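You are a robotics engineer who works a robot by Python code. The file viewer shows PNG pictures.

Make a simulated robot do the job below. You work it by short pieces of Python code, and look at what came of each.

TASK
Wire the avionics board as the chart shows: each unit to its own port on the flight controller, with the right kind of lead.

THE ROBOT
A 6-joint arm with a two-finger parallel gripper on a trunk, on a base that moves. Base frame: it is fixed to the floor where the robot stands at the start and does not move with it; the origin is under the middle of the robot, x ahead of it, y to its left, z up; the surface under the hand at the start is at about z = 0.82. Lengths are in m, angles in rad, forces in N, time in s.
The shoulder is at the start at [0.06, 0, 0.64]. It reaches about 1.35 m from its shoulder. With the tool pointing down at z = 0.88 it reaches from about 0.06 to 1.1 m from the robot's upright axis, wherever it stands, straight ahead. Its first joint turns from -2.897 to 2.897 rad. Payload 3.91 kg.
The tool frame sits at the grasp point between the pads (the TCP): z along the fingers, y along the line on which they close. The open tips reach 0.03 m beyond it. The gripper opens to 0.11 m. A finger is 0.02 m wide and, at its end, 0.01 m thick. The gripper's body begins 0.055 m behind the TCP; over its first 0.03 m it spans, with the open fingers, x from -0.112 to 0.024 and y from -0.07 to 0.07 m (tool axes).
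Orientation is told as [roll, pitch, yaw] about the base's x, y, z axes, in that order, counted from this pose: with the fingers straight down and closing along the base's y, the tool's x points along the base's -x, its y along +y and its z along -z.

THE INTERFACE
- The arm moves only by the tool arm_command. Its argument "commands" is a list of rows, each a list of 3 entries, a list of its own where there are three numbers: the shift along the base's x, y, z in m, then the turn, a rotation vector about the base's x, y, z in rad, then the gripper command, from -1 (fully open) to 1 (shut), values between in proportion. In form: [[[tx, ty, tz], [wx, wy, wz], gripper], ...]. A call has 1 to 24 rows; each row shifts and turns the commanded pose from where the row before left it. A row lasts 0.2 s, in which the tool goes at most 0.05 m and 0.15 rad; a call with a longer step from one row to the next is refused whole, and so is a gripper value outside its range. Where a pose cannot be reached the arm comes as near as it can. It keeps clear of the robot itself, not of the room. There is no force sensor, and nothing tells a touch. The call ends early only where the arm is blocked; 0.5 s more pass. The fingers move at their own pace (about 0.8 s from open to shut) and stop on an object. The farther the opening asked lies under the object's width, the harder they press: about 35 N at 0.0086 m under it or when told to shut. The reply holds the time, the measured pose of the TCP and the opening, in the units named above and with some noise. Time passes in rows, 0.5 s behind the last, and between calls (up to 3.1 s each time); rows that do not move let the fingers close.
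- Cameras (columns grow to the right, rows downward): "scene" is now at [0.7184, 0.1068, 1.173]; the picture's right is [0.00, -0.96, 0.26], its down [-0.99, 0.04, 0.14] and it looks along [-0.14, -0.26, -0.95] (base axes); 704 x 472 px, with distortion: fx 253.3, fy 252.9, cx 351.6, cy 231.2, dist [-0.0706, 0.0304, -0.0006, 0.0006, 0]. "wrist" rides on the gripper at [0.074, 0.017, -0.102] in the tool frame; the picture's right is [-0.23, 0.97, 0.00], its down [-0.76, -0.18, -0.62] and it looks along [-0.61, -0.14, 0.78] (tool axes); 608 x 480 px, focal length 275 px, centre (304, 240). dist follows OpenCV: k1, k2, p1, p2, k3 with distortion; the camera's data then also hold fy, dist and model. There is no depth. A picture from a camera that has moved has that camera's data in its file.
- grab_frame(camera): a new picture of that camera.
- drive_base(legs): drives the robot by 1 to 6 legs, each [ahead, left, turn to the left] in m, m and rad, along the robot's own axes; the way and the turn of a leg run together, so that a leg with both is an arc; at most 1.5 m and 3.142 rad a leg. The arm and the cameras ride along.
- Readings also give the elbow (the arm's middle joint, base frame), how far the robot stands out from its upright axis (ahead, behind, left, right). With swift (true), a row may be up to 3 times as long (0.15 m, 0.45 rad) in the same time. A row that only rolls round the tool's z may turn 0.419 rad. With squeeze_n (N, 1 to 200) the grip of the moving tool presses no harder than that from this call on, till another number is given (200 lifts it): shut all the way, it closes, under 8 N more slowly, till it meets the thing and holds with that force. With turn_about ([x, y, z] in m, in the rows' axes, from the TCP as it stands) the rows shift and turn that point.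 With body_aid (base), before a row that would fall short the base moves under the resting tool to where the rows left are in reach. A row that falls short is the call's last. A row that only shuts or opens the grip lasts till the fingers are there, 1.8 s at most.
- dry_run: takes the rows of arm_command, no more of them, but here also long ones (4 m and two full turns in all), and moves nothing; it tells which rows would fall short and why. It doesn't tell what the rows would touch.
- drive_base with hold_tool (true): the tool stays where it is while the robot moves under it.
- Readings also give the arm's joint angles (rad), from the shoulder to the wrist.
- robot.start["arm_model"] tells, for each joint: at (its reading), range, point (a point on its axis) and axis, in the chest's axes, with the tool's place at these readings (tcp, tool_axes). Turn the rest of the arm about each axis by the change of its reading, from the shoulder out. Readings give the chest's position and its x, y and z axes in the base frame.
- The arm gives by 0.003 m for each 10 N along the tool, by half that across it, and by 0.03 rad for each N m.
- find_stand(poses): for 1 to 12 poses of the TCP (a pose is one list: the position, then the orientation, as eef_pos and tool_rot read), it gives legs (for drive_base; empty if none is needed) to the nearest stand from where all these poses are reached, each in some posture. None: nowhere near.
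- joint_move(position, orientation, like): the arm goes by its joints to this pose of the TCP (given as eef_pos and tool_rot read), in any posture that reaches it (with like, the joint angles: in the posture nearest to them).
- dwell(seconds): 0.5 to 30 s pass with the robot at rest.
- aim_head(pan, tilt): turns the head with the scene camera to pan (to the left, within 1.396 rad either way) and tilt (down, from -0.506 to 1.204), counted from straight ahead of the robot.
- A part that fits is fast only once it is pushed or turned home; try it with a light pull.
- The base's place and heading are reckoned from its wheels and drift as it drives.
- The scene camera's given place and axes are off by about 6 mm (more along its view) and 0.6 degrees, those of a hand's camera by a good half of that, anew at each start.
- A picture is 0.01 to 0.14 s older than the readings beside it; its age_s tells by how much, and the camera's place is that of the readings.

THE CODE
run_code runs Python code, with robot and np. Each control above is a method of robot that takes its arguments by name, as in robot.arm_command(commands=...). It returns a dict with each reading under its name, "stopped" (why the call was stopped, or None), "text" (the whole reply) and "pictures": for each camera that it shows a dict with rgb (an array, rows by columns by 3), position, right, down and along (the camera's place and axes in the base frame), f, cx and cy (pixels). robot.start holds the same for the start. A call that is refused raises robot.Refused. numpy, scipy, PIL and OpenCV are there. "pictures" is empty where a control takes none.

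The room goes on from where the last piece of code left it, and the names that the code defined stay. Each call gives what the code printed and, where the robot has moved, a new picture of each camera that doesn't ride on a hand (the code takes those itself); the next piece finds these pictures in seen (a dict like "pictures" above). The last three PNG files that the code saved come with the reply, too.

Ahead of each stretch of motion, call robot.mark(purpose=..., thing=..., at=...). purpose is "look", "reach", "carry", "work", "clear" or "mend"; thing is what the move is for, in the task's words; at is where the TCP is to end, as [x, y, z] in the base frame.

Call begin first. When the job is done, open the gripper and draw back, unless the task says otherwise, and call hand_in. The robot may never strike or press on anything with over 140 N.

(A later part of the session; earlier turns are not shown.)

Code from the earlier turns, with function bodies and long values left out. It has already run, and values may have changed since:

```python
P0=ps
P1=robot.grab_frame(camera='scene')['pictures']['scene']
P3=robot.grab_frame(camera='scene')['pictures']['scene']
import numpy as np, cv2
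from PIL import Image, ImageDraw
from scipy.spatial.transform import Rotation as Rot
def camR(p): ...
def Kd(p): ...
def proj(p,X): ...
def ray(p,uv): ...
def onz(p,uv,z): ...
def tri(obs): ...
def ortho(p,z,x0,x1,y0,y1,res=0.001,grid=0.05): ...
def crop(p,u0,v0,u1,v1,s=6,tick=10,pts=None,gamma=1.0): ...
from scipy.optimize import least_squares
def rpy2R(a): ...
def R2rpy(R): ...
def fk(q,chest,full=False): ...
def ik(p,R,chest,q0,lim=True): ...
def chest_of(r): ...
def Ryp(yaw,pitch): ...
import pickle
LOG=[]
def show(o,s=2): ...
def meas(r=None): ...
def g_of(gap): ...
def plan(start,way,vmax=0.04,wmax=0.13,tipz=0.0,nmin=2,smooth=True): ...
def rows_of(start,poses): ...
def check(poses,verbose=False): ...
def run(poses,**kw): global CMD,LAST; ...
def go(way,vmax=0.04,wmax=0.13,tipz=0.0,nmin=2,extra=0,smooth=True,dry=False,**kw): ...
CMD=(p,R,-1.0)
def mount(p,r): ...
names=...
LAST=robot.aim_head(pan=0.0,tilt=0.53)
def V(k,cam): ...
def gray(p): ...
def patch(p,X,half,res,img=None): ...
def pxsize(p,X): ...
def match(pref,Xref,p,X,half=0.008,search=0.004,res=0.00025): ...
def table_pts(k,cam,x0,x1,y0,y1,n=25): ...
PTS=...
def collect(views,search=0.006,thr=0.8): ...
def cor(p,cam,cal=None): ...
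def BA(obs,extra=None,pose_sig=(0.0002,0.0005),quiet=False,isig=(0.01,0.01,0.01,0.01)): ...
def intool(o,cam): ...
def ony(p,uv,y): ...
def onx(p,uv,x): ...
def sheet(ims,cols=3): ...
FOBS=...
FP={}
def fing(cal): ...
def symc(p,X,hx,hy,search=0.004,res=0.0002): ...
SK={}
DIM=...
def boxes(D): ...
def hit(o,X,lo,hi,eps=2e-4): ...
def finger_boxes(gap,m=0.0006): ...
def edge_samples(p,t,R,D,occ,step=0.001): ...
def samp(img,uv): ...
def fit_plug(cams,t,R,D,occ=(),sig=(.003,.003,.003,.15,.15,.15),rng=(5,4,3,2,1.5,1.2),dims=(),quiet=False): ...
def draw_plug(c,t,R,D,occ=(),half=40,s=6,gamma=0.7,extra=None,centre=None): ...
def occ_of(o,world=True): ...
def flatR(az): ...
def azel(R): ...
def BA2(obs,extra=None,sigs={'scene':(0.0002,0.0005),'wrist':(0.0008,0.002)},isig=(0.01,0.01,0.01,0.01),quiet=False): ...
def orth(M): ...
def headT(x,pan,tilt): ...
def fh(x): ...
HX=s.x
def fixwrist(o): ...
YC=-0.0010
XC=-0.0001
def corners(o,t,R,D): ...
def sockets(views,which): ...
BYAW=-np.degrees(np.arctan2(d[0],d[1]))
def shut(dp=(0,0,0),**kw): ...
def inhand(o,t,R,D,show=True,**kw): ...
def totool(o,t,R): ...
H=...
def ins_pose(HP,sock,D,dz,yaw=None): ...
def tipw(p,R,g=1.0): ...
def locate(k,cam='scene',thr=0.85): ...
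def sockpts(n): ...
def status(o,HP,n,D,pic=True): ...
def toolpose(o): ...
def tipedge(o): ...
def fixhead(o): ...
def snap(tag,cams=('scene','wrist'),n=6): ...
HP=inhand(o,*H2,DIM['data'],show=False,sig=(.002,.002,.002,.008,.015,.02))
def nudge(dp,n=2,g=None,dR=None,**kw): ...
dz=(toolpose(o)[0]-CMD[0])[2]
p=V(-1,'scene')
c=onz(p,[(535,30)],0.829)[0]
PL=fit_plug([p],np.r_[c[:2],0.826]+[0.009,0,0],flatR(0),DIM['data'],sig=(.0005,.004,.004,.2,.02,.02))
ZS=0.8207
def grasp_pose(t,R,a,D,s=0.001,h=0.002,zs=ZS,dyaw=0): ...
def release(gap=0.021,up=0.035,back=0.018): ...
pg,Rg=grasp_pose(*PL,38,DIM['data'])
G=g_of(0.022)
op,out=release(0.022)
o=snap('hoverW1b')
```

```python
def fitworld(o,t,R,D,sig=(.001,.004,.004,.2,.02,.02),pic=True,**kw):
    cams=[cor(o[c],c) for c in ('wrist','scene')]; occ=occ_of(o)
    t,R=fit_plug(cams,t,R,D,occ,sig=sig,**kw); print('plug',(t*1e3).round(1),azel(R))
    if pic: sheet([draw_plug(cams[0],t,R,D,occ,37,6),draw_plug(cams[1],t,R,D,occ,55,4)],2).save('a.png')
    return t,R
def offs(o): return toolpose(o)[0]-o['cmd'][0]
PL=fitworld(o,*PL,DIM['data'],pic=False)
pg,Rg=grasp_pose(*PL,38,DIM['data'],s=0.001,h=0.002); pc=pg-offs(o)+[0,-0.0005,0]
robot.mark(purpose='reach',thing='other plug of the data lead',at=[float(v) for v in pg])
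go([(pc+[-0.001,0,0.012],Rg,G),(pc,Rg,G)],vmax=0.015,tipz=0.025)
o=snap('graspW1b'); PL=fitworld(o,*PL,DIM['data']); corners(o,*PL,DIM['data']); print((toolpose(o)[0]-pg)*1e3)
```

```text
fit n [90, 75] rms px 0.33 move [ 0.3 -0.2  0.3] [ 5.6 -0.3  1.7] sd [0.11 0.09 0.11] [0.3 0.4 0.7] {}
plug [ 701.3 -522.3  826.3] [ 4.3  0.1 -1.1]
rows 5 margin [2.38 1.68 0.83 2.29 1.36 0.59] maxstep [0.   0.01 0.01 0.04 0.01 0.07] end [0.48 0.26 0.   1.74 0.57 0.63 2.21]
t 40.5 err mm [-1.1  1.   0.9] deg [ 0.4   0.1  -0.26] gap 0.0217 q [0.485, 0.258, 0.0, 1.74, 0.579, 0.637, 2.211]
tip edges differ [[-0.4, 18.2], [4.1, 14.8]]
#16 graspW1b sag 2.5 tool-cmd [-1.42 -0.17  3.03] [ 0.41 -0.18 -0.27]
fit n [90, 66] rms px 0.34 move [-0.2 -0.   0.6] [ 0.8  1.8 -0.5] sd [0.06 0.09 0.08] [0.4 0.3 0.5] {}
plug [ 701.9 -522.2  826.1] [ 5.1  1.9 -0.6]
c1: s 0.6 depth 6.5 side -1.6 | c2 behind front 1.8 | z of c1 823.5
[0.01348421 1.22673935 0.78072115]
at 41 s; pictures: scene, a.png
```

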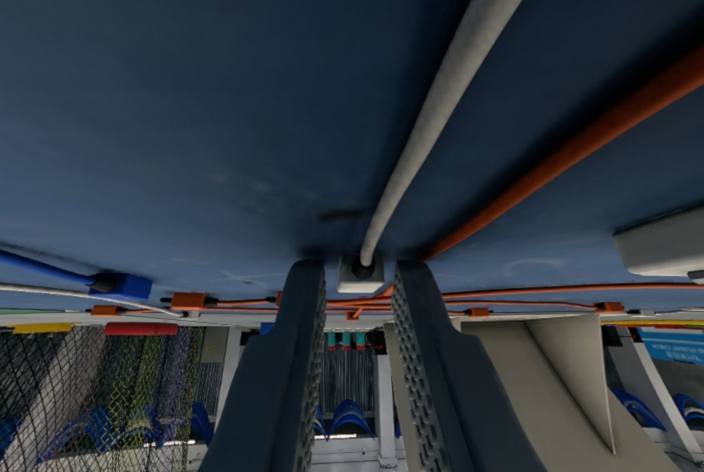

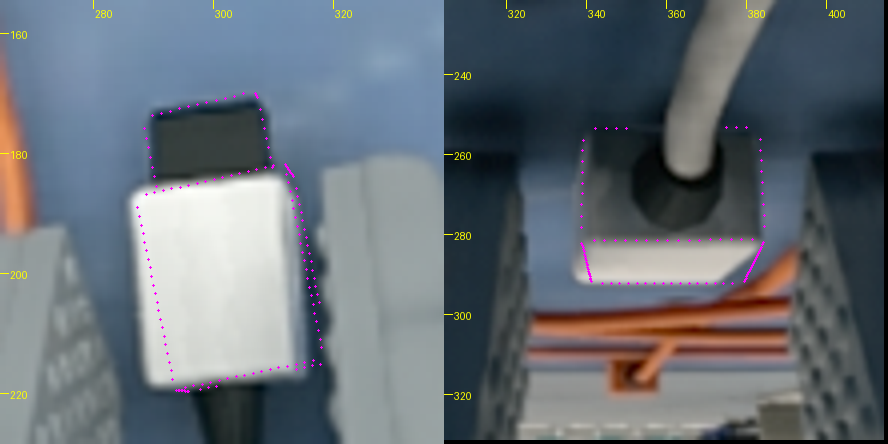

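```python
o9=LOG[9]; g9=o9['r']['finger_gap']; s9=intool(o9,'scene'); im9=gray(o9['scene'])
mask=(cv2.GaussianBlur(im9,(0,0),0.7)<138).astype(np.uint8); mask[:250]=0; mask[:,344:390]=0; mask[:,:240]=0; mask[:,540:]=0
SIL={}
for sg,seed in ((1,(320,330)),(-1,(420,330))):
    n,lab=cv2.connectedComponents(mask); m=(lab==lab[seed[1],seed[0]]).astype(np.uint8)
    m=cv2.morphologyEx(m,cv2.MORPH_OPEN,np.ones((5,5),np.uint8))
    c=max(cv2.findContours(m,cv2.RETR_EXTERNAL,cv2.CHAIN_APPROX_NONE)[0],key=len)[:,0].astype(float)
    from scipy.ndimage import gaussian_filter1d
    c=gaussian_filter1d(c,2,axis=0,mode='wrap'); tg=np.roll(c,-2,0)-np.roll(c,2,0); tg/=np.linalg.norm(tg,axis=1,keepdims=True)
    keep=(c[:,1]<420)&(np.abs(c[:,0]-366.5)>27); c,tg=c[keep][::3],tg[keep][::3]; nn=np.c_[-tg[:,1],tg[:,0]]
    img=np.sqrt(o9['scene']['rgb'].astype(np.float32)/255)*255; ss=np.arange(-3,3.01,.125); pr=samp(img,c[:,None]+ss[None,:,None]*nn[:,None]); gr=np.linalg.norm(pr[:,8:]-pr[:,:-8],axis=2)
    ok=gr.max(1)>15; c=c+ss[4:-4][gr.argmax(1)][:,None]*nn; c,tg=c[ok],tg[ok]
    def back(uv):
        v=ray(s9,uv); return s9['position']+v*((-0.008-s9['position'][0])/v[:,0])[:,None]
    P=back(c); T=back(c+tg)-P; SIL[sg]=(P-[0,sg*g9/2,0],T)
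def fixhead(o,pic=False):
    pt=o['r']['head pan, tilt']
    if abs(pt[0])<0.02 and abs(pt[1]-0.532)<0.02:
        g=o['r']['finger_gap']; P=np.vstack([SIL[s][0]+[0,s*g/2,0] for s in (1,-1)]); T=np.vstack([SIL[s][1] for s in (1,-1)]); sd=np.concatenate([np.full(len(SIL[s][0]),s) for s in (1,-1)])
        img=np.sqrt(o['scene']['rgb'].astype(np.float32)/255)*255
        def pj(x,P):
            o['hd']=(x[0],0.532+x[1]); return proj(intool(o,'scene'),P+sd[:,None]*[0,x[2],0])
        x=np.zeros(3); u=pj(x,P); tg=pj(x,P+T)-u; tg/=np.linalg.norm(tg,axis=1,keepdims=True); nn=np.c_[-tg[:,1],tg[:,0]]
        J=np.stack([((pj(np.eye(3)[i]*1e-3,P)-u)*nn).sum(1)/1e-3 for i in range(3)],1)
        ss=np.arange(-12,12.01,.25); pr=sum(samp(img,u[:,None]+ss[None,:,None]*nn[:,None]+e*tg[:,None]) for e in (-1,0,1))/3
        gr=np.linalg.norm(pr[:,4:]-pr[:,:-4],axis=2); gr=gr/(gr.max(1,keepdims=True)+6); sc=ss[2:-2]
        def score(x):
            i=((J@x-sc[0])/.25).clip(0,len(sc)-1.001); a=i.astype(int); f=i-a; ar=np.arange(len(a)); return -(gr[ar,a]*(1-f)+gr[ar,a+1]*f).mean()
        best=min((score(np.array([a,b,0])),a,b) for a in np.arange(-.016,.0161,.001) for b in np.arange(-.012,.0121,.001))
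        from scipy.optimize import minimize
        r=minimize(lambda y:score(y*[1e-3,1e-3,1e-4]),[best[1]*1e3,best[2]*1e3,0],method='Nelder-Mead',options=dict(initial_simplex=np.array([best[1]*1e3,best[2]*1e3,0])+np.vstack([np.zeros(3),np.eye(3)*.7])))
        x=r.x*[1e-3,1e-3,1e-4]; o['hd']=(x[0],0.532+x[1]); o['sag']=(round(x[0]*1e3,1),round(x[1]*1e3,1),round(x[2]*1e3,2),round(-r.fun,2))
        if pic: crop(o['scene'],250,240,490,430,4,pts=pj(x,P),gamma=0.6).save('b.png')
    fixwrist(o)
def snap(tag,cams=('scene','wrist'),n=6):
    out={'tag':tag}
    for c in cams:
        fr=[robot.grab_frame(camera=c)['pictures'][c] for _ in range(n)]
        p=dict(fr[-1]); p['rgb']=np.mean([f['rgb'].astype(np.float32) for f in fr],0).round().astype(np.uint8)
        out[c]=p
    out['r']={k:v for k,v in LAST.items() if k!='pictures'}; out['cmd']=CMD
    fixhead(out); LOG.append(out); pickle.dump(out,open('log%03d.pkl'%(len(LOG)-1),'wb'))
    t,R=toolpose(out); print('#%d'%(len(LOG)-1),tag,'head',[float(v) for v in out.get('sag',())],'tool-cmd',((t-CMD[0])*1e3).round(2),np.degrees(Rot.from_matrix(R@CMD[1].T).as_rotvec()).round(2))
    return out
for k in (6,7,8,9,12,15,16):
    fixhead(LOG[k],pic=k==16); print(k,[float(v) for v in LOG[k]['sag']],((toolpose(LOG[k])[0]-meas(LOG[k]['r'])[0])*1e3).round(1))
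o=LOG[16]; PL=fitworld(o,PL[0],flatR(-1),DIM['data']); corners(o,*PL,DIM['data'])
```

```text
6 [-0.5, -0.1, 0.62, 0.53] [ 0.4  0.  -0.4]
7 [-0.1, -0.9, 0.3, 0.57] [-0.2 -0.1 -0.3]
8 [-0.2, -0.5, -0.0, 0.62] [0.2 0.4 0.9]
9 [0.1, 4.0, -0.01, 0.84] [-0.7 -0.1 -0.3]
12 [0.1, 4.1, -0.04, 0.78] [0.6 0.5 0.1]
15 [-15.7, -3.7, -0.32, 0.47] [-0.1 -3.1  1.7]
16 [-15.9, -3.4, -0.26, 0.48] [-0.3 -3.2  2. ]
fit n [127, 97] rms px 0.29 move [ 0.   2.3 -0. ] [-2.   1.7 -0.9] sd [0.05 0.06 0.06] [0.3 0.2 0.4] {}
plug [ 701.8 -524.5  826.1] [-2.9  1.7  0.9]
c1: s 0.7 depth 6.8 side 1.0 | c2 behind front 1.8 | z of c1 823.4
at 41 s; pictures: b.png, a.png
```

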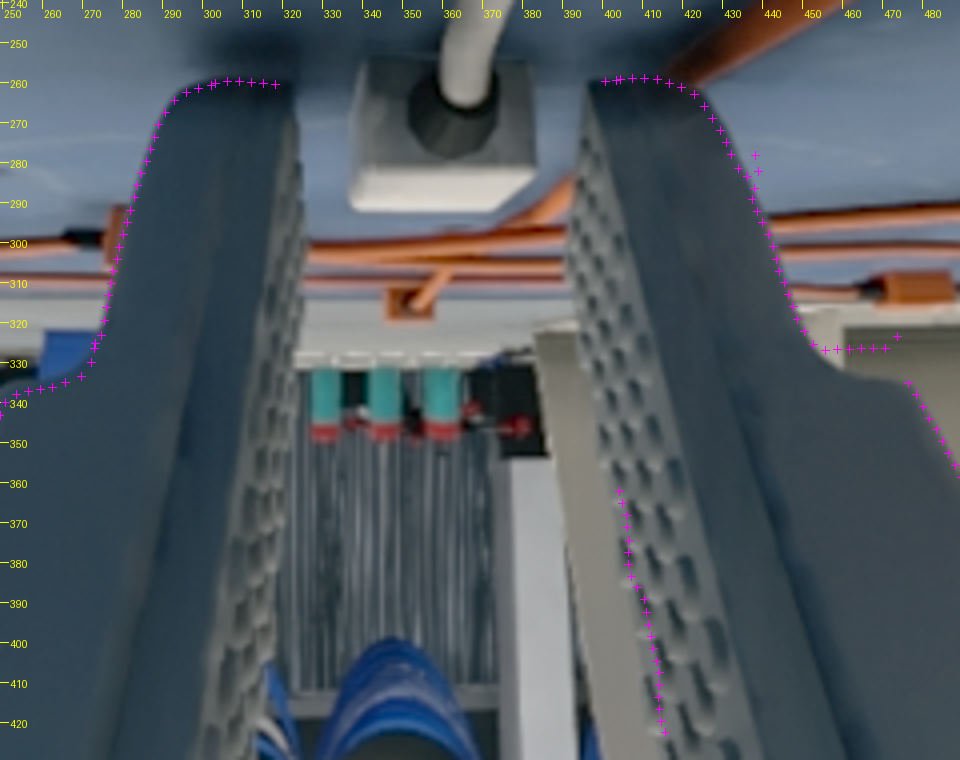

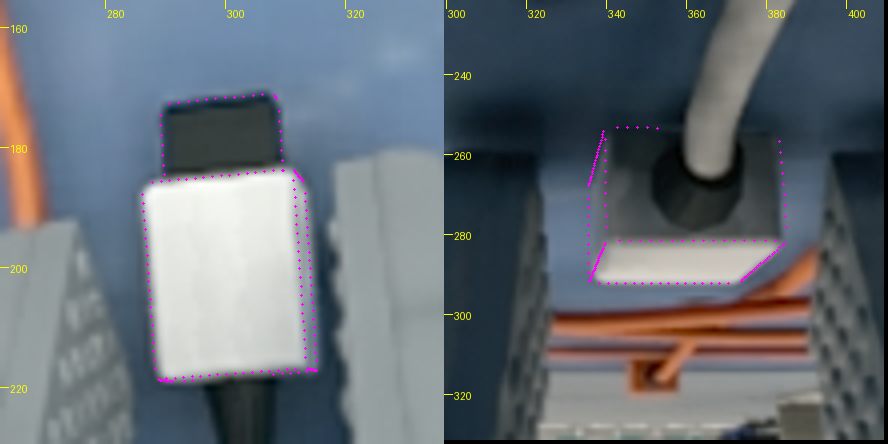

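```python
tests=[(0.650,-0.448,0.829),(0.760,-0.555,0.828),(0.775,-0.622,0.828),(0.722,-0.625,0.828),(0.728,-0.567,0.8207),(0.753,-0.497,0.823),(0.794,-0.498,0.823),(0.655,-0.528,0.8207),(0.73,-0.445,0.8207)]
import copy
for k in (15,):
    o_=LOG[k]; raw=dict(o_['wrist']); raw['position'],raw['right'],raw['down'],raw['along']=o_['wrist']['raw']
    o2={a:(dict(b) if isinstance(b,dict) else b) for a,b in o_.items() if a!='hd'}; fixwrist(o2)
    for nm,p in (('wrist/headfit',V(k,'wrist')),('wrist/noplay',cor(o2['wrist'],'wrist')),('wrist/raw',cor(raw,'wrist')),('scene',V(k,'scene'))):
        out=[]
        for X in tests:
            X=np.array(X); row=[]
            for ref in ((1,'scene'),(3,'scene'),(0,'scene')):
                m=match(V(*ref),X,p,X,0.012,0.006)
                if m and m[1]>0.75: row.append(((m[2]-X)[:2]*1e3).round(1).tolist())
            out.append(row)
        print(nm,out)
sheet([ortho(V(*v),0.8207,0.62,0.82,-0.66,-0.42,0.0005,0.02) for v in ((15,'wrist'),(15,'scene'),(1,'scene'),(3,'scene'),(0,'scene'),(14,'scene'))],3).save('a.png')
```

```text
wrist/headfit [[], [[-1.5, 0.4], [-1.1, 0.0]], [[-0.7, -2.3], [-1.0, -2.3]], [[-1.5, -5.5], [-1.8, -5.1]], [[-0.8, -2.7], [-1.2, -2.7]], [[-0.6, -1.6]], [], [[-0.8, 4.3], [-0.9, 3.7]], [[0.1, -2.7], [-0.1, -2.5], [-0.0, -2.6]]]
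wrist/noplay [[], [[-2.2, 4.4], [-1.8, 4.0]], [[-1.4, 2.5], [-1.6, 2.6]], [[-1.5, -1.3], [-1.8, -0.9]], [[-1.2, 1.2], [-1.7, 1.2]], [], [[-2.1, -2.9]], [], [[-1.0, 1.1], [-1.2, 1.2], [-1.1, 1.1]]]
wrist/raw [[], [[-0.1, 4.6], [0.4, 4.3]], [[0.7, 3.0], [0.5, 3.0]], [[0.8, -0.8], [0.5, -0.4]], [[1.1, 1.5], [0.6, 1.5]], [], [[0.0, -3.1]], [], [[1.3, 1.0], [1.1, 1.2], [1.2, 1.1]]]
scene [[], [], [], [[1.7, -3.3], [1.4, -3.6]], [[-0.1, -0.7], [-0.5, -0.8]], [], [], [[-1.5, 5.0], [-0.9, 4.3]], [[-0.0, -1.2], [-0.2, -1.0], [-0.1, -1.2]]]
at 41 s; pictures: a.png
```

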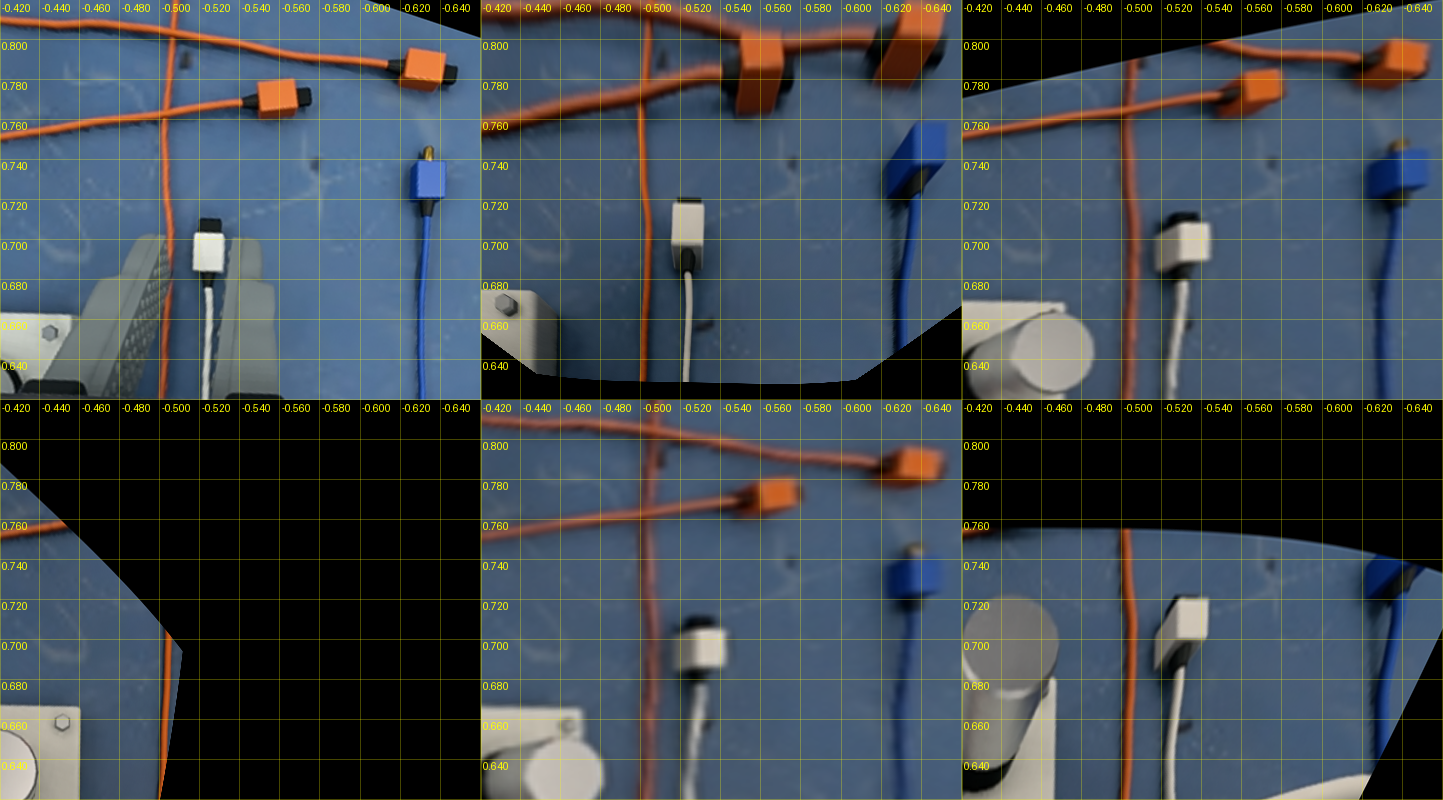

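```python
DIM['motor'].update(nw=0.0075,nh=0.003,nl=0.0075); DIM['video'].update(nl=0.0075)
p0=V(0,'scene'); p15=V(15,'scene')
G0={'Dfar':((520,9),0,'motor'),'Cleft':((453,14),88,'motor'),'Bleft':((386,22),80,'motor'),'Aright':((535,105),-84,'motor'),'Bright':((561,103),-95,'motor'),'Cright':((606,65),-90,'motor'),'W2far':((592,35),0,'data'),'B1far':((559,131),0,'video'),'Aleft':((339,109),97,'motor'),'Dnear':((505,226),180,'motor'),'W2near':((573,218),180,'data'),'B1near':((547,275),180,'video'),'Yright':((72,276),-90,'power')}
MAP={}; ims=[]
for n,(uv,az,kd) in G0.items():
    R=flatR(az); c=onz(p0,[uv],0.827)[0]; c[2]=0.826
    t,R=fit_plug([p0],c+R[:,2]*0.009,R,DIM[kd],sig=(.0003,.004,.004,.15,.01,.01),rng=(3,2,1.5,1.2),quiet=True); MAP[n]=(t,R,kd)
    u=proj(p15,t-R[:,2]*0.009)[0]; print(n,(t*1e3).round(1),azel(R)[0],u.round(1))
    if n in ('Dfar','Cleft','Bleft','Aright','Cright','B1far'): ims+=[draw_plug(p0,t,R,DIM[kd],half=15,s=8),draw_plug(p15,t,R,DIM[kd],half=24,s=5)]
sheet(ims,6).save('a.png')
```

```text
Dfar [ 931.6 -506.7  826. ] 2.4 [370.7 278.7]
Cleft [ 883.5 -361.2  826. ] 89.5 [490.5 270. ]
Bleft [ 845.3 -243.5  826. ] 80.5 [622.8 259.2]
Aright [ 769.7 -564.1  826. ] -83.2 [316.5 236.7]
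Bright [ 782.4 -633.3  826. ] -92.8 [232.5 243.9]
Cright [ 872.  -755.8  826. ] -85.3 [163.8 270. ]
W2far [ 926.6 -694.4  826. ] 1.4 [226.5 278.4]
B1far [ 737.4 -628.1  826. ] -0.6 [186.4 214. ]
Aleft [ 709. -173.  826.] 99.8 [1939.   130.4]
Dnear [ 536.1 -497.3  826. ] 173.0 [nan nan]
W2near [ 551.2 -689.7  826. ] 178.0 [nan nan]
B1near [ 432.8 -622.3  826. ] 178.5 [nan nan]
Yright [496.7 114.6 826. ] -87.1 [nan nan]
at 41 s; pictures: a.png
```

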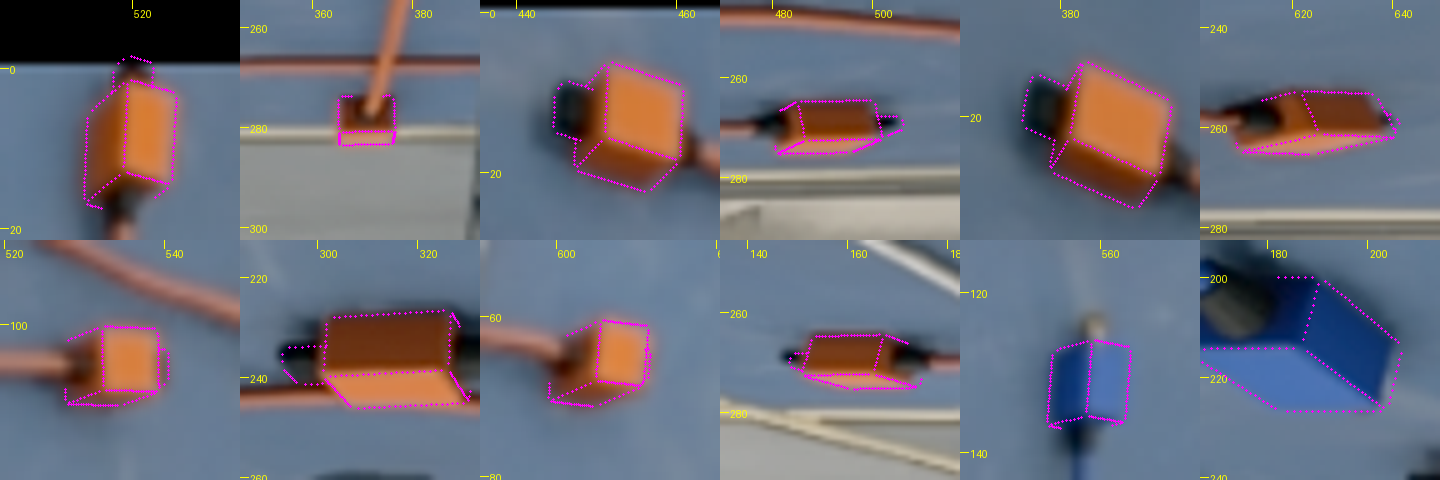

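```python
from scipy.optimize import minimize
for o_ in LOG: o_.pop('hd',None)
def clean(sg):
    P,T=SIL[sg]; u=proj(s9,P+[0,sg*g9/2,0]); k=np.ones(len(P),bool)
    if sg==-1: k&=~((u[:,0]<415)&(u[:,1]>300)); k&=~((u[:,1]>315)&(u[:,1]<335)&(u[:,0]>440)); k&=~((u[:,1]>270)&(u[:,1]<290))
    return P[k],T[k]
SIL={s:clean(s) for s in (1,-1)}
def camshift(o,base):
    g=o['r']['finger_gap']; P=np.vstack([SIL[s][0]+[0,s*g/2,0] for s in (1,-1)]); T=np.vstack([SIL[s][1] for s in (1,-1)])
    img=np.sqrt(o['scene']['rgb'].astype(np.float32)/255)*255
    u=proj(base,P); tg=proj(base,P+T)-u; tg/=np.linalg.norm(tg,axis=1,keepdims=True); nn=np.c_[-tg[:,1],tg[:,0]]
    J=np.stack([((proj(base,P-np.eye(3)[i]*1e-3)-u)*nn).sum(1) for i in range(3)],1)
    ss=np.arange(-16,16.01,.25); pr=sum(samp(img,u[:,None]+ss[None,:,None]*nn[:,None]+e*tg[:,None]) for e in (-1,0,1))/3
    gr=np.linalg.norm(pr[:,4:]-pr[:,:-4],axis=2); gr=gr/(gr.max(1,keepdims=True)+6); sc=ss[2:-2]
    def score(x):
        i=((J@x-sc[0])/.25).clip(0,len(sc)-1.001); a=i.astype(int); f=i-a; ar=np.arange(len(a)); return -(gr[ar,a]*(1-f)+gr[ar,a+1]*f).mean()
    g_=np.arange(-3,3.01,.4); best=min((score(np.array([a,b,c])),a,b,c) for a in g_ for b in g_ for c in g_)
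    r=minimize(score,best[1:],method='Nelder-Mead',options=dict(initial_simplex=np.array(best[1:])+np.vstack([np.zeros(3),np.eye(3)*.3])))
    return r.x,-r.fun
A=[];B=[]; R9=toolpose(LOG[9])[1]
for k in (6,7,8,9,10,12,13,14,15,16):
    x,sc=camshift(LOG[k],s9); R=toolpose(LOG[k])[1]; print(k,x.round(2),round(sc,2)); A.append(R.T-R9.T); B.append(x)
A=np.vstack(A);B=np.concatenate(B); b=np.linalg.lstsq(A,B,rcond=None)[0]; print('b',b.round(2)); print((A@b-B).reshape(-1,3).round(2))
```

```text
6 [ 0.42 -0.16  1.7 ] 0.56
7 [-0.08 -0.07  1.26] 0.63
8 [-0.47 -0.02  0.74] 0.66
9 [ 0. -0. -0.] 0.89
10 [ 0. -0.  0.] 0.89
12 [-0.06  0.03 -0.09] 0.87
13 [-0.06  0.03 -0.09] 0.87
14 [-0.06  0.03 -0.08] 0.87
15 [-1.18 -2.2   0.7 ] 0.57
16 [-0.88 -2.32  1.02] 0.63
b [-0.79  1.13 -0.07]
[[-0.45  0.17 -0.49]
 [ 0.13  0.06 -0.1 ]
 [ 0.52  0.01  0.41]
 [-0.    0.    0.  ]
 [ 0.   -0.    0.  ]
 [ 0.05 -0.03  0.08]
 [ 0.05 -0.03  0.08]
 [ 0.06 -0.03  0.09]
 [-0.06 -0.04 -0.54]
 [-0.27  0.01 -0.8 ]]
at 41 s; pictures: none, as the robot has not moved
```

```python
BOFF=np.array([-0.00079,0.00113,-0.0001])
HD=[(o_['scene'],o_['r']) for k,o_ in enumerate(LOG)]+[(P0,robot.start)]
def fh(x):
    out=[]
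    for p,r in HD:
        q=dict(p); q['position']=np.asarray(p['position'])-BOFF-x[9:12]
        t,Rm=mount(q,r); a,b=headT(x,*r['head pan, tilt']); out+=[(a-t)/0.0005,Rot.from_matrix(b.T@orth(Rm)).as_rotvec()/0.002]
    for p,pt in ((P1,(.351,-.152)),(P3,(-.75,.15))):
        q=dict(p); q['position']=np.asarray(p['position'])-BOFF-x[9:12]
        t,Rm=mount(q,{'eef_pos':[0.6224,0.1325,1.1378],'tool_rot':[-0.002,0.002,-0.001]}); a,b=headT(x,*pt); out+=[(a-t)/0.0005,Rot.from_matrix(b.T@orth(Rm)).as_rotvec()/0.002]
    return np.concatenate(out)
s=least_squares(fh,np.r_[HX[:9],0,0,0]); HX=s.x; print((HX*1e3).round(2),s.fun.std())
def toolpose(o):
    a,b=headT(HX,*o['r']['head pan, tilt']); p=o['scene']; R=orth(camR(p).T)@b.T
    return np.asarray(p['position'])-BOFF-R@a,R
def fixhead(o,pic=False): fixwrist(o)
for o_ in LOG: fixwrist(o_)
NOMT={}
for k,c,*_ in FOBS:
    t,R=toolpose(LOG[k]); q=dict(LOG[k][c]); q['position']=R.T@(np.asarray(q['position'])-t)
    for a in ('right','down','along'): q[a]=R.T@q[a]
    NOMT[k,c]=q
PTS+=[dict(X=np.array(X),ref=(15,'wrist'),half=0.011,kind='table') for X in [(0.737,-0.577,0.8207),(0.715,-0.577,0.8207),(0.735,-0.445,0.8207),(0.705,-0.455,0.8207),(0.712,-0.55,0.8207),(0.725,-0.60,0.8207)]]
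views=[(k,c) for k in (0,1,2,3,4,5,6,7,9,14,15,16) for c in ('scene','wrist') if c in LOG[k] and (k,c) not in ((5,'wrist'),(14,'wrist'),(16,'scene'))]
for it in range(2):
    obs=collect(views,0.003)
    DP=BA2(obs,extra=fing,sigs={'scene':(0.00005,0.0002),'wrist':(0.0001,0.0005)},quiet=it==0)
print((FP['th']*1e3).round(2)); XC,YC=FP['th'][3:]
o=LOG[16]; PL=fitworld(o,PL[0],flatR(-1),DIM['data']); corners(o,*PL,DIM['data'])
```

```text
[ -84.76    0.81 -130.13  -25.27   -0.43   95.94   -0.85    0.14   -0.3     0.67   -1.61   -0.14] 0.7026477476559438
cost 228.9 437
scene [-4.48  1.2  -0.86] [ 0.653  0.514 -0.068] [ 0.009 -0.373 -0.319  0.   ] sd [0.09 0.08 0.1 ] [0.021 0.017 0.012] [0.047 0.098 0.137 0.   ]
wrist [ 1.64 -3.23 -1.81] [-0.177 -0.013 -0.131] [ 0.097 -0.666 -0.221 -0.   ] sd [0.15 0.17 0.26] [0.045 0.028 0.021] [0.105 0.212 0.254 0.001]
table z 0.8204 top z 0.8506 0.0002
cost 226.6 438
scene [-4.48  1.19 -0.85] [ 0.656  0.514 -0.07 ] [ 0.008 -0.371 -0.343 -0.   ] sd [0.09 0.08 0.1 ] [0.021 0.016 0.012] [0.048 0.097 0.136 0.   ]
wrist [ 1.63 -3.23 -1.79] [-0.181 -0.017 -0.134] [ 0.09  -0.698 -0.202 -0.   ] sd [0.15 0.17 0.26] [0.044 0.028 0.021] [0.104 0.211 0.253 0.001]
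(0, 'scene') 43 med 0.07 dp [-0.02 -0.01  0.03 -0.13  0.1   0.01]
(0, 'wrist') 27 med 0.05 dp [-0.03 -0.    0.    0.09  0.25 -0.02]
(1, 'scene') 54 med 0.06 dp [ 0.04  0.01 -0.05  0.17 -0.16 -0.  ]
(1, 'wrist') 29 med 0.05 dp [ 0.03  0.05  0.01  0.23 -0.12  0.03]
(2, 'scene') 39 med 0.06 dp [ 0.   -0.02 -0.03 -0.06 -0.07 -0.01]
(2, 'wrist') 40 med 0.07 dp [ 0.03 -0.01 -0.06  0.01 -0.16  0.03]
(3, 'scene') 35 med 0.06 dp [-0.   -0.02  0.01 -0.05 -0.03  0.16]
(4, 'scene') 27 med 0.08 dp [-0.    0.03  0.    0.11  0.01 -0.12]
(5, 'scene') 6 med 0.36 dp [-0.01  0.01 -0.01 -0.01 -0.01 -0.07]
(6, 'scene') 11 med 0.17 dp [ 0.03 -0.04 -0.01  0.01 -0.06  0.13]
(6, 'wrist') 26 med 0.11 dp [ 0.01  0.03  0.11  0.08  0.02 -0.49]
(7, 'scene') 5 med 0.26 dp [-0.01 -0.03  0.03 -0.05  0.05  0.06]
(7, 'wrist') 24 med 0.09 dp [-0.05  0.04  0.01  0.17  0.23 -0.09]
(9, 'scene') 20 med 0.05 dp [-0.02  0.05 -0.03  0.12  0.11  0.07]
(9, 'wrist') 2 med 0.74 dp [ 0.01  0.01  0.06 -0.07 -0.23  0.03]
(14, 'scene') 12 med 0.08 dp [ 0.02 -0.02  0.02 -0.07 -0.08 -0.12]
(15, 'scene') 12 med 0.09 dp [ 0.01 -0.01  0.01 -0.02 -0.03 -0.01]
(15, 'wrist') 14 med 0.06 dp [-0.02  0.04  0.04  0.34  0.09  0.27]
(16, 'wrist') 12 med 0.11 dp [-0.07  0.05 -0.02  0.19  0.3   0.22]
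table z 0.8204 top z 0.8506 0.0002
[ 9.58  0.93 29.33  0.15  0.38]
fit n [122, 99] rms px 0.24 move [-0.3 -0.7  1. ] [-1.1  1.8 -0.6] sd [0.05 0.05 0.06] [0.3 0.2 0.4] {}
plug [ 702.9 -523.8  825.8] [-2.1  1.9  0.6]
c1: s 0.5 depth 7.2 side 0.8 | c2 behind front 1.9 | z of c1 822.5
at 41 s; pictures: a.png
```

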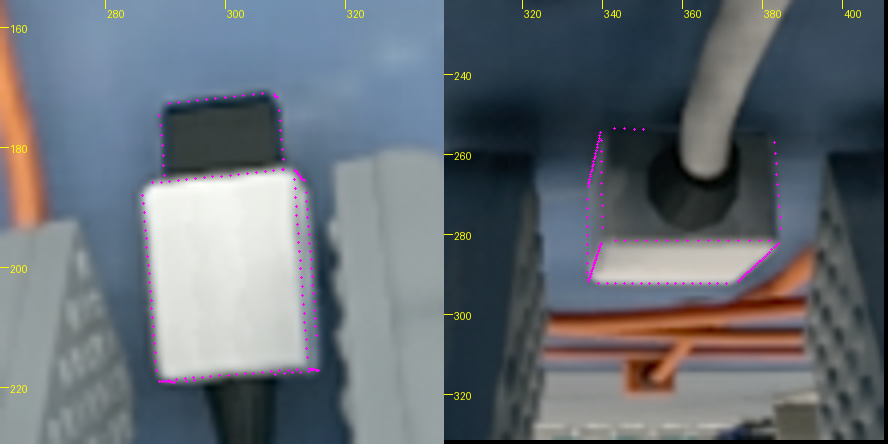

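```python
ZS=0.8204; ZT=0.8507
import io,contextlib
with contextlib.redirect_stdout(io.StringIO()): sockets([v for v in views if v[0]<5],names)
print({n:(SK[n][:2]*1e3).round(1).tolist() for n in ('GPS','uCOMPASS')})
def finger_boxes(gap,m=0.0006):
    out=[]
    for s in (-1,1):
        for (th,z0,z1,w) in ((0.011,-0.06,0.0295,0.0098),(0.017,-0.06,0.011,0.0105)):
            ya,yb=sorted((s*(gap/2+0.0003)+YC,s*(gap/2+th)+YC)); out.append((np.array([-w+XC-m,ya-m,z0]),np.array([w+XC+m,yb+m,z1+m])))
    return out
def snap(tag,cams=('scene','wrist'),n=6):
    out={'tag':tag}
    for c in cams:
        fr=[robot.grab_frame(camera=c)['pictures'][c] for _ in range(n)]
        p=dict(fr[-1]); p['rgb']=np.mean([f['rgb'].astype(np.float32) for f in fr],0).round().astype(np.uint8)
        out[c]=p
    out['r']={k:v for k,v in LAST.items() if k!='pictures'}; out['cmd']=CMD
    fixwrist(out); LOG.append(out); pickle.dump(out,open('log%03d.pkl'%(len(LOG)-1),'wb'))
    t,R=toolpose(out); print('#%d'%(len(LOG)-1),tag,'tool-cmd',((t-CMD[0])*1e3).round(2),np.degrees(Rot.from_matrix(R@CMD[1].T).as_rotvec()).round(2))
    return out
def held(o,PL,D,**kw):
    "plug in the shut hand: the pads have centred and squared it"
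    t,R=totool(o,*PL); c=t-R[:,2]*D['L']/2; z=R[:,2]*[1,0,1]; z/=np.linalg.norm(z); y=np.array([0,np.sign(R[1,1]),0.]); R=np.c_[np.cross(y,z),y,z]; c[1]=YC
    return inhand(o,c+z*D['L']/2,R,D,sig=(.002,.001,.002,.008,.012,.02),**kw)
for k in (9,12): print(k); H=inhand(LOG[k],HP[0]+[0,YC-HP[0][1],0],HP[1],DIM['data'],show=False,sig=(.002,.002,.002,.008,.015,.02)) if k==9 else H; status(LOG[k],H,'uCOMPASS',DIM['data'],pic=False)
shut()
o=snap('shutW1b'); HP=held(o,(PL[0]-[0,0,0.0003],flatR(-2)),DIM['data'])
tt,Rt=toolpose(o); corners(o,tt+Rt@HP[0],Rt@HP[1],DIM['data'])
```

```text
{'GPS': [512.6, -196.6], 'uCOMPASS': [489.6, -374.3]}
9
fit n [45, 25] rms px 0.31 move [ 0.4 -0.7  0.4] [-0.1 -0.2  0.1] sd [0.1  0.12 0.09] [0.4 0.4 0.8] {}
in hand [ 6.44 -0.3  38.64] angle 52.7 side tilt -0.0 twist 0.0
tip - socket mm [-1.78 -0.88  8.03] axis lean deg [0.6 0.2] yaw 0.0
12
tip - socket mm [ 0.4  -0.57 -8.31] axis lean deg [1.3 0.1] yaw 0.1
t 41.1 err mm [-1.8  2.1  1.5] deg [ 0.33 -0.14 -0.22] gap 0.0129 q [0.485, 0.257, 0.0, 1.744, 0.583, 0.632, 2.208]
#17 shutW1b tool-cmd [-0.76  0.63  1.79] [ 0.31 -0.09 -0.23]
fit n [54, 14] rms px 0.23 move [ 1.8 -0.5  0.9] [0.2 0.5 0.9] sd [0.06 0.08 0.07] [0.4 0.5 0.7] {}
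in hand [ 7.88 -0.16 36.73] angle 52.4 side tilt -0.2 twist 0.9
c1: s -0.3 depth 9.2 side 0.5 | c2 behind front 3.0 | z of c1 822.4
at 41 s; pictures: scene, a.png
```

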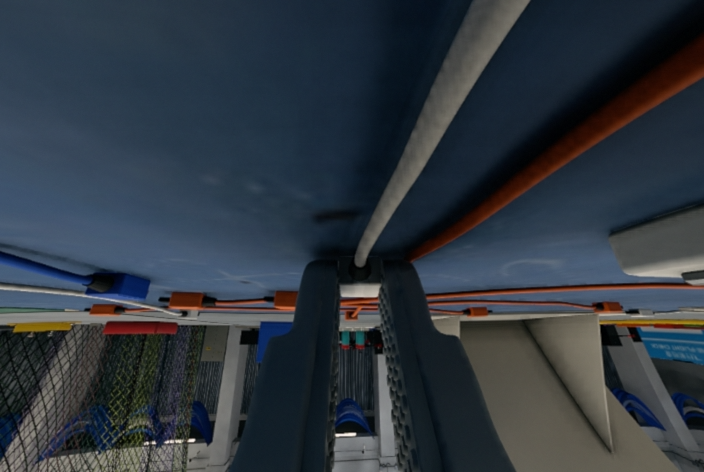

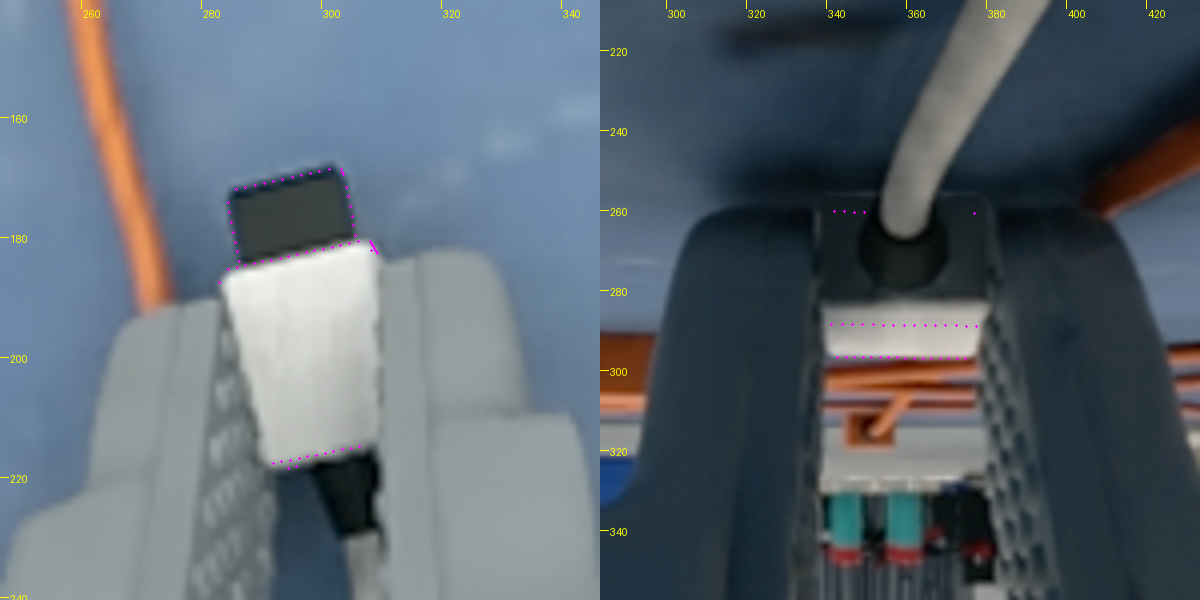

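```python
def edge_maps(cams):
    out=[]
    for c in cams:
        im=cv2.GaussianBlur(np.sqrt(c['rgb'].astype(np.float32)/255)*255,(0,0),0.6)
        out.append((cv2.Sobel(im,cv2.CV_32F,1,0,ksize=3)/8,cv2.Sobel(im,cv2.CV_32F,0,1,ksize=3)/8))
    return out
def search_plug(cams,t,R,D,occ,grids,pivot=None):
    "coarse search; grids: dict axis(0..5)->values in the plug's axes"
    import itertools
    EM=edge_maps(cams); keys=list(grids); C=np.zeros((int(np.prod([len(grids[k]) for k in keys])),6)); C[:,keys]=list(itertools.product(*[grids[k] for k in keys]))
    pv=np.array([0,0,-D['L']/2]) if pivot is None else pivot
    Rs=Rot.from_rotvec(C[:,3:]).as_matrix(); S=np.zeros(len(C))
    for c,(gx,gy) in zip(cams,EM):
        P,T,_=edge_samples(c,t,R,D,occ,0.0012)
        if len(P)==0: continue
        u=proj(c,P@R.T+t); tg=proj(c,(P+T*1e-4)@R.T+t)-u; ln=np.linalg.norm(tg,axis=1); n=np.c_[-tg[:,1],tg[:,0]]/ln[:,None]; w=np.clip(ln*10,0,1)
        for a in range(0,len(C),4000):
            Q=(np.einsum('kij,pj->kpi',Rs[a:a+4000],P-pv)+pv+C[a:a+4000,None,:3])@R.T+t
            uv=np.nan_to_num(proj(c,Q.reshape(-1,3))).reshape(len(Q),-1,2).astype(np.float32)
            g=cv2.remap(gx,uv[...,0],uv[...,1],cv2.INTER_LINEAR)*n[None,:,0,None]+cv2.remap(gy,uv[...,0],uv[...,1],cv2.INTER_LINEAR)*n[None,:,1,None]
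            g=np.linalg.norm(g,axis=2); S[a:a+4000]+=(g/(g+8)*w).sum(1)/w.sum()
    i=S.argmax(); Rn=R@Rs[i]
    return t+R@(pv+C[i,:3]-Rs[i]@pv),Rn,S[i]/len(cams)
def ar(a,s): return np.arange(-a,a+s/2,s)
def inhand(o,t,R,D,show=True,wide=True,**kw):
    cams=[intool(o,'wrist'),intool(o,'scene')]; occ=occ_of(o,False)
    if wide: t,R,sc=search_plug(cams,t,R,D,occ,{0:ar(.003,.0003),1:ar(.0008,.0004),2:ar(.003,.0003),4:np.radians(ar(10,1))})
    t,R=fit_plug(cams,t,R,D,occ,sig=(.002,.001,.002,.008,.05,.015),rng=(1.5,1.2,1.0,1.0))
    print('in hand',(t*1e3).round(2),'angle %.1f'%np.degrees(np.arctan2(R[0,2],R[2,2])),'side tilt %.1f'%np.degrees(np.arcsin(R[1,2])),'twist %.1f'%np.degrees(np.arcsin(R[1,0])),'tip',((t+R[:,2]*D['nl'])*1e3).round(2))
    if show: sheet([draw_plug(cams[0],t,R,D,occ,37,6),draw_plug(cams[1],t,R,D,occ,55,4)],2).save('a.png')
    return t,R
for k in (8,9,10): H=inhand(LOG[k],*H,DIM['data'],show=False)
status(LOG[9],H,'uCOMPASS',DIM['data']); Image.open('a.png').save('b.png')
HP=held(o,(PL[0]-[0,0,0.0003],flatR(-2)),DIM['data'])
```

```text
fit n [49, 32] rms px 0.25 move [ 0.1 -0.1 -0. ] [-0.   0.2 -0.3] sd [0.06 0.08 0.07] [0.3 0.3 0.5] {}
in hand [ 6.46  0.36 38.09] angle 54.8 side tilt -0.0 twist -0.2 tip [12.59  0.36 42.41]
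fit n [51, 23] rms px 0.29 move [-0.  -0.4 -0.2] [-0.1 -1.2  0.1] sd [0.11 0.11 0.08] [0.4 0.4 0.7] {}
in hand [ 6.49 -0.39 38.68] angle 52.6 side tilt 0.1 twist -0.1 tip [12.45 -0.37 43.24]
fit n [45, 23] rms px 0.24 move [ 0.8 -0.7  0.1] [0.2 2.7 0.3] sd [0.06 0.13 0.07] [0.4 0.3 0.6] {}
in hand [ 6.47 -0.26 37.45] angle 45.3 side tilt -0.0 twist 0.2 tip [11.8  -0.26 42.72]
tip - socket mm [-1.79 -0.83  8.8 ] axis lean deg [7.9 0.1] yaw -0.1
fit n [54, 27] rms px 0.25 move [-0.2 -0.1  0.2] [0.1 0.6 1. ] sd [0.06 0.08 0.07] [0.4 0.3 0.5] {}
in hand [ 8.05 -0.13 36.78] angle 58.5 side tilt -0.0 twist 1.0 tip [14.45 -0.14 40.69]
at 41 s; pictures: b.png, a.png
```

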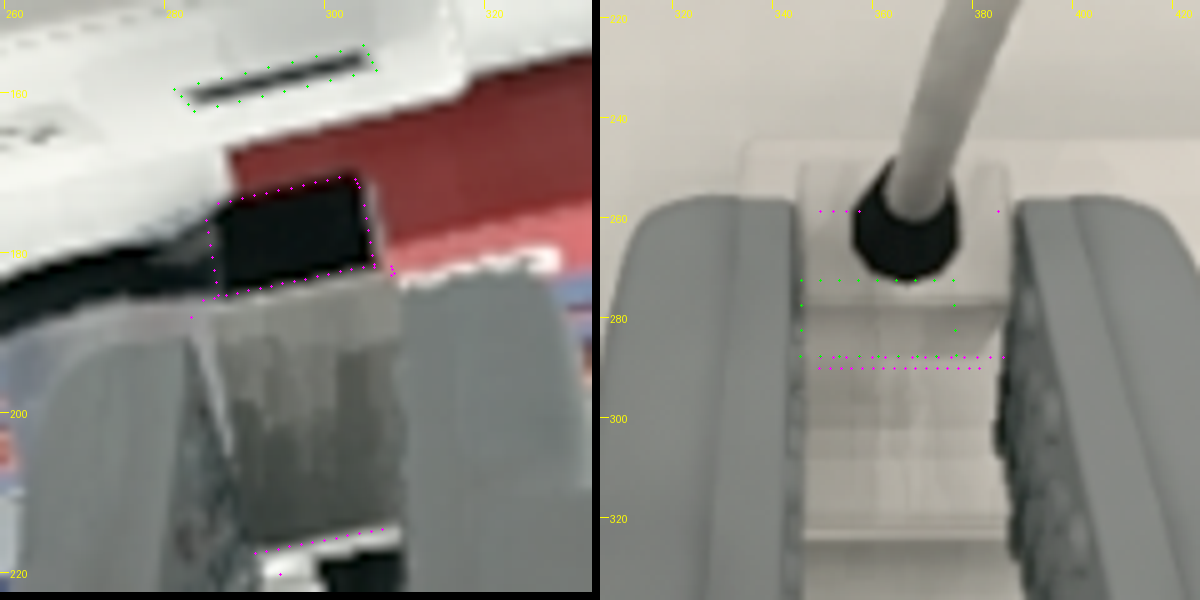

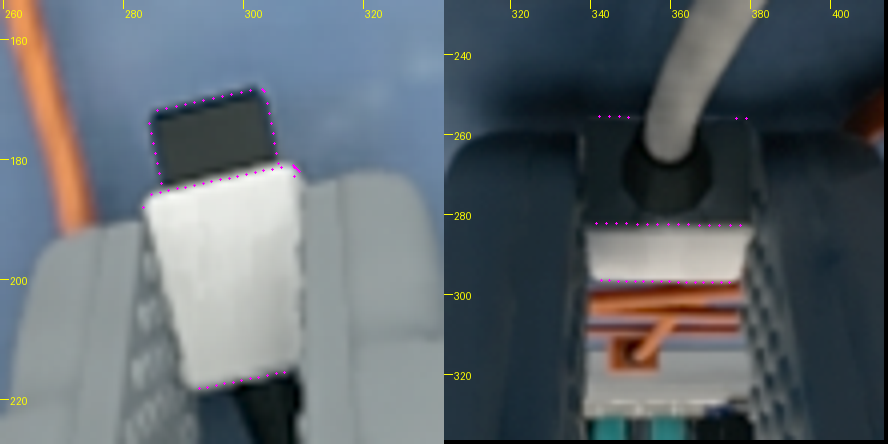

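```python
def supp(k):
    o_=LOG[k]; r=o_['r']; t,R=toolpose(o_); t=t-HX[9:12]; x,y,h=r['robot x, y, heading']; out=[]
    for i,d in enumerate(([np.cos(h),np.sin(h),0],[-np.cos(h),-np.sin(h),0],[-np.sin(h),np.cos(h),0],[np.sin(h),-np.cos(h),0])):
        if r['stands out'][i]>0.306:
            d=np.array(d); dt=R.T@d; out.append((dt.round(3).tolist(),round(float(r['stands out'][i]-(t-[x,y,0])@d),4),'tip %.4f cam %.4f'%(abs(dt[0])*.01+dt[2]*.03,intool(o_,'wrist')['position']@dt if 'wrist' in o_ else np.nan)))
    return out
for k in (6,7,9,12,14,15,16,17): print(k,supp(k))
print(intool(LOG[17],'wrist')['position'])
```

```text
6 [([-0.708, 0.012, -0.706], 0.2117, 'tip -0.0141 cam 0.0177'), ([-0.009, -1.0, -0.008], 0.0628, 'tip -0.0001 cam -0.0197')]
7 [([-0.789, 0.028, -0.613], 0.195, 'tip -0.0105 cam 0.0024'), ([-0.019, -1.0, -0.021], 0.0626, 'tip -0.0004 cam -0.0191')]
9 [([-0.598, 0.023, 0.801], 0.0304, 'tip 0.0300 cam -0.1270')]
12 [([-0.588, 0.023, 0.808], 0.0307, 'tip 0.0301 cam -0.1270')]
14 [([-0.603, 0.022, 0.798], 0.0301, 'tip 0.0300 cam -0.1270')]
15 [([0.788, -0.033, 0.615], 0.027, 'tip 0.0263 cam -0.0027'), ([0.028, 0.999, 0.018], 0.0696, 'tip 0.0008 cam 0.0201')]
16 [([0.787, 0.062, 0.613], 0.0273, 'tip 0.0263 cam -0.0008'), ([-0.045, 0.998, -0.044], 0.0831, 'tip -0.0009 cam 0.0207')]
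17 [([0.785, 0.063, 0.616], 0.0274, 'tip 0.0263 cam -0.0011'), ([-0.046, 0.998, -0.043], 0.0824, 'tip -0.0008 cam 0.0205')]
[ 0.07673505  0.01974567 -0.10176674]
at 41 s; pictures: none, as the robot has not moved
```

```python
ph,Rh=ins_pose(HP,SK['GPS'],DIM['data'],0.008)
robot.mark(purpose='carry',thing='data lead to GPS',at=[float(v) for v in ph])
go([tipw([0.675,-0.515,0.885],Ryp(-178,26))],tipz=0.03)
o=snap('liftW1b'); print(supp(len(LOG)-1)); HP=inhand(o,*HP,DIM['data'])
```

```text
rows 3 margin [2.38 1.71 0.82 2.28 1.11 0.46] maxstep [0.01 0.01 0.06 0.14 0.12 0.15] end [0.45 0.25 0.   1.6  0.26 0.9  2.54]
t 42.4 err mm [-2.6 -0.4 -0.5] deg [-0.01  0.22 -0.48] gap 0.0128 q [0.454, 0.241, 0.0, 1.607, 0.257, 0.901, 2.546]
#18 liftW1b tool-cmd [-1.74 -2.13 -0.36] [ 0.01  0.29 -0.42]
[([0.901, 0.02, 0.434], 0.0411, 'tip 0.0220 cam 0.0254'), ([-0.017, 1.0, -0.009], 0.0703, 'tip -0.0001 cam 0.0193')]
fit n [54, 29] rms px 0.26 move [0.1 0.1 0.1] [ 0.1  0.4 -0.1] sd [0.06 0.08 0.07] [0.4 0.3 0.5] {}
in hand [ 8.05 -0.06 36.9 ] angle 57.9 side tilt -0.2 twist 0.9 tip [14.4  -0.09 40.89]
at 43 s; pictures: scene, a.png
```

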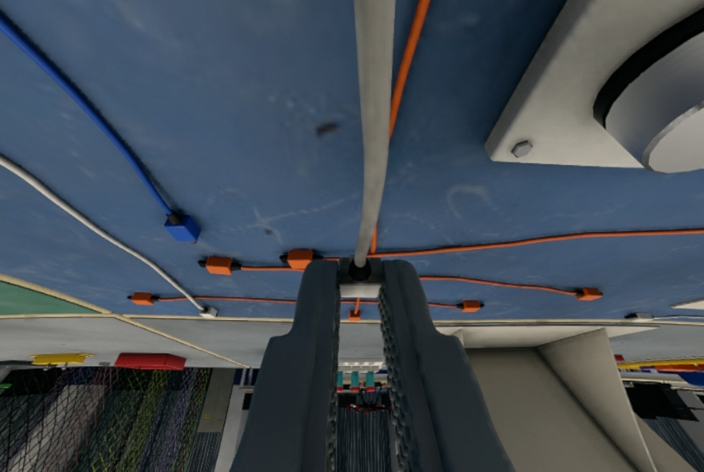

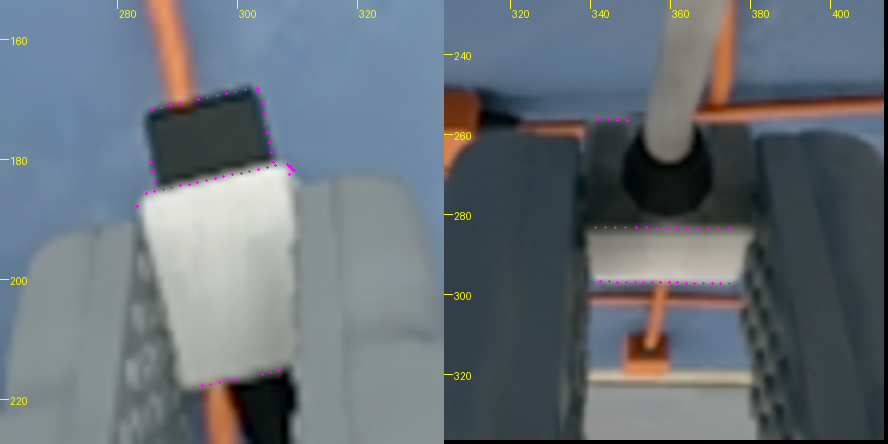

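```python
def ins_pose(HP,sock,D,dz,yaw=None,bmax=55):
    t,R=HP; b=min(bmax,np.degrees(np.arctan2(R[0,2],R[2,2]))); Rt=Ryp(BYAW if yaw is None else yaw,-b)
    return np.asarray(sock)+[0,0,dz+D['nl']*0.3]-Rt@(t+R[:,2]*D['nl']*0.7),Rt
print(offs(LOG[9])*1e3,offs(LOG[10])*1e3)
OFF=np.array([-0.0012,-0.0015,0.001])
ph,Rh=ins_pose(HP,SK['GPS'],DIM['data'],0.006); ph=ph-OFF
go([tipw([0.645,-0.41,0.955],Ryp(-115,5)),tipw([0.575,-0.27,0.95],Ryp(-45,-25)),(ph+[0.002,0,0.028],Rh,1.0),(ph,Rh,1.0)],tipz=0.03,wmax=0.14)
o=snap('hoverGPS'); show(o,1); e=status(o,HP,'GPS',DIM['data']); print((locate(-1)[:,2:].mean(0)*1e3).round(2))
```

```text
[-1.76385341 -2.19131791  0.54267585] [-1.04903425 -1.77414889  0.72164939]
rows 27 margin [2.41 1.21 0.26 2.42 0.55 0.46] maxstep [0.03 0.05 0.07 0.1  0.15 0.16] end [-0.03 -0.24  0.    2.3  -0.36  0.13  0.38]
t 48.9 err mm [-2.   0.8 -0.2] deg [ 0.03 -0.23  0.07] gap 0.0128 q [-0.026, -0.246, 0.0, 2.306, -0.33, 0.124, 0.356]
#19 hoverGPS tool-cmd [-0.38  0.12  0.26] [ 0.05 -0.19  0.05]
tip - socket mm [0.83 1.66 5.35] axis lean deg [-2.7 -0.1] yaw -0.8
[-0.09  0.11]
at 49 s; pictures: scene, s.png, w.png, a.png
```

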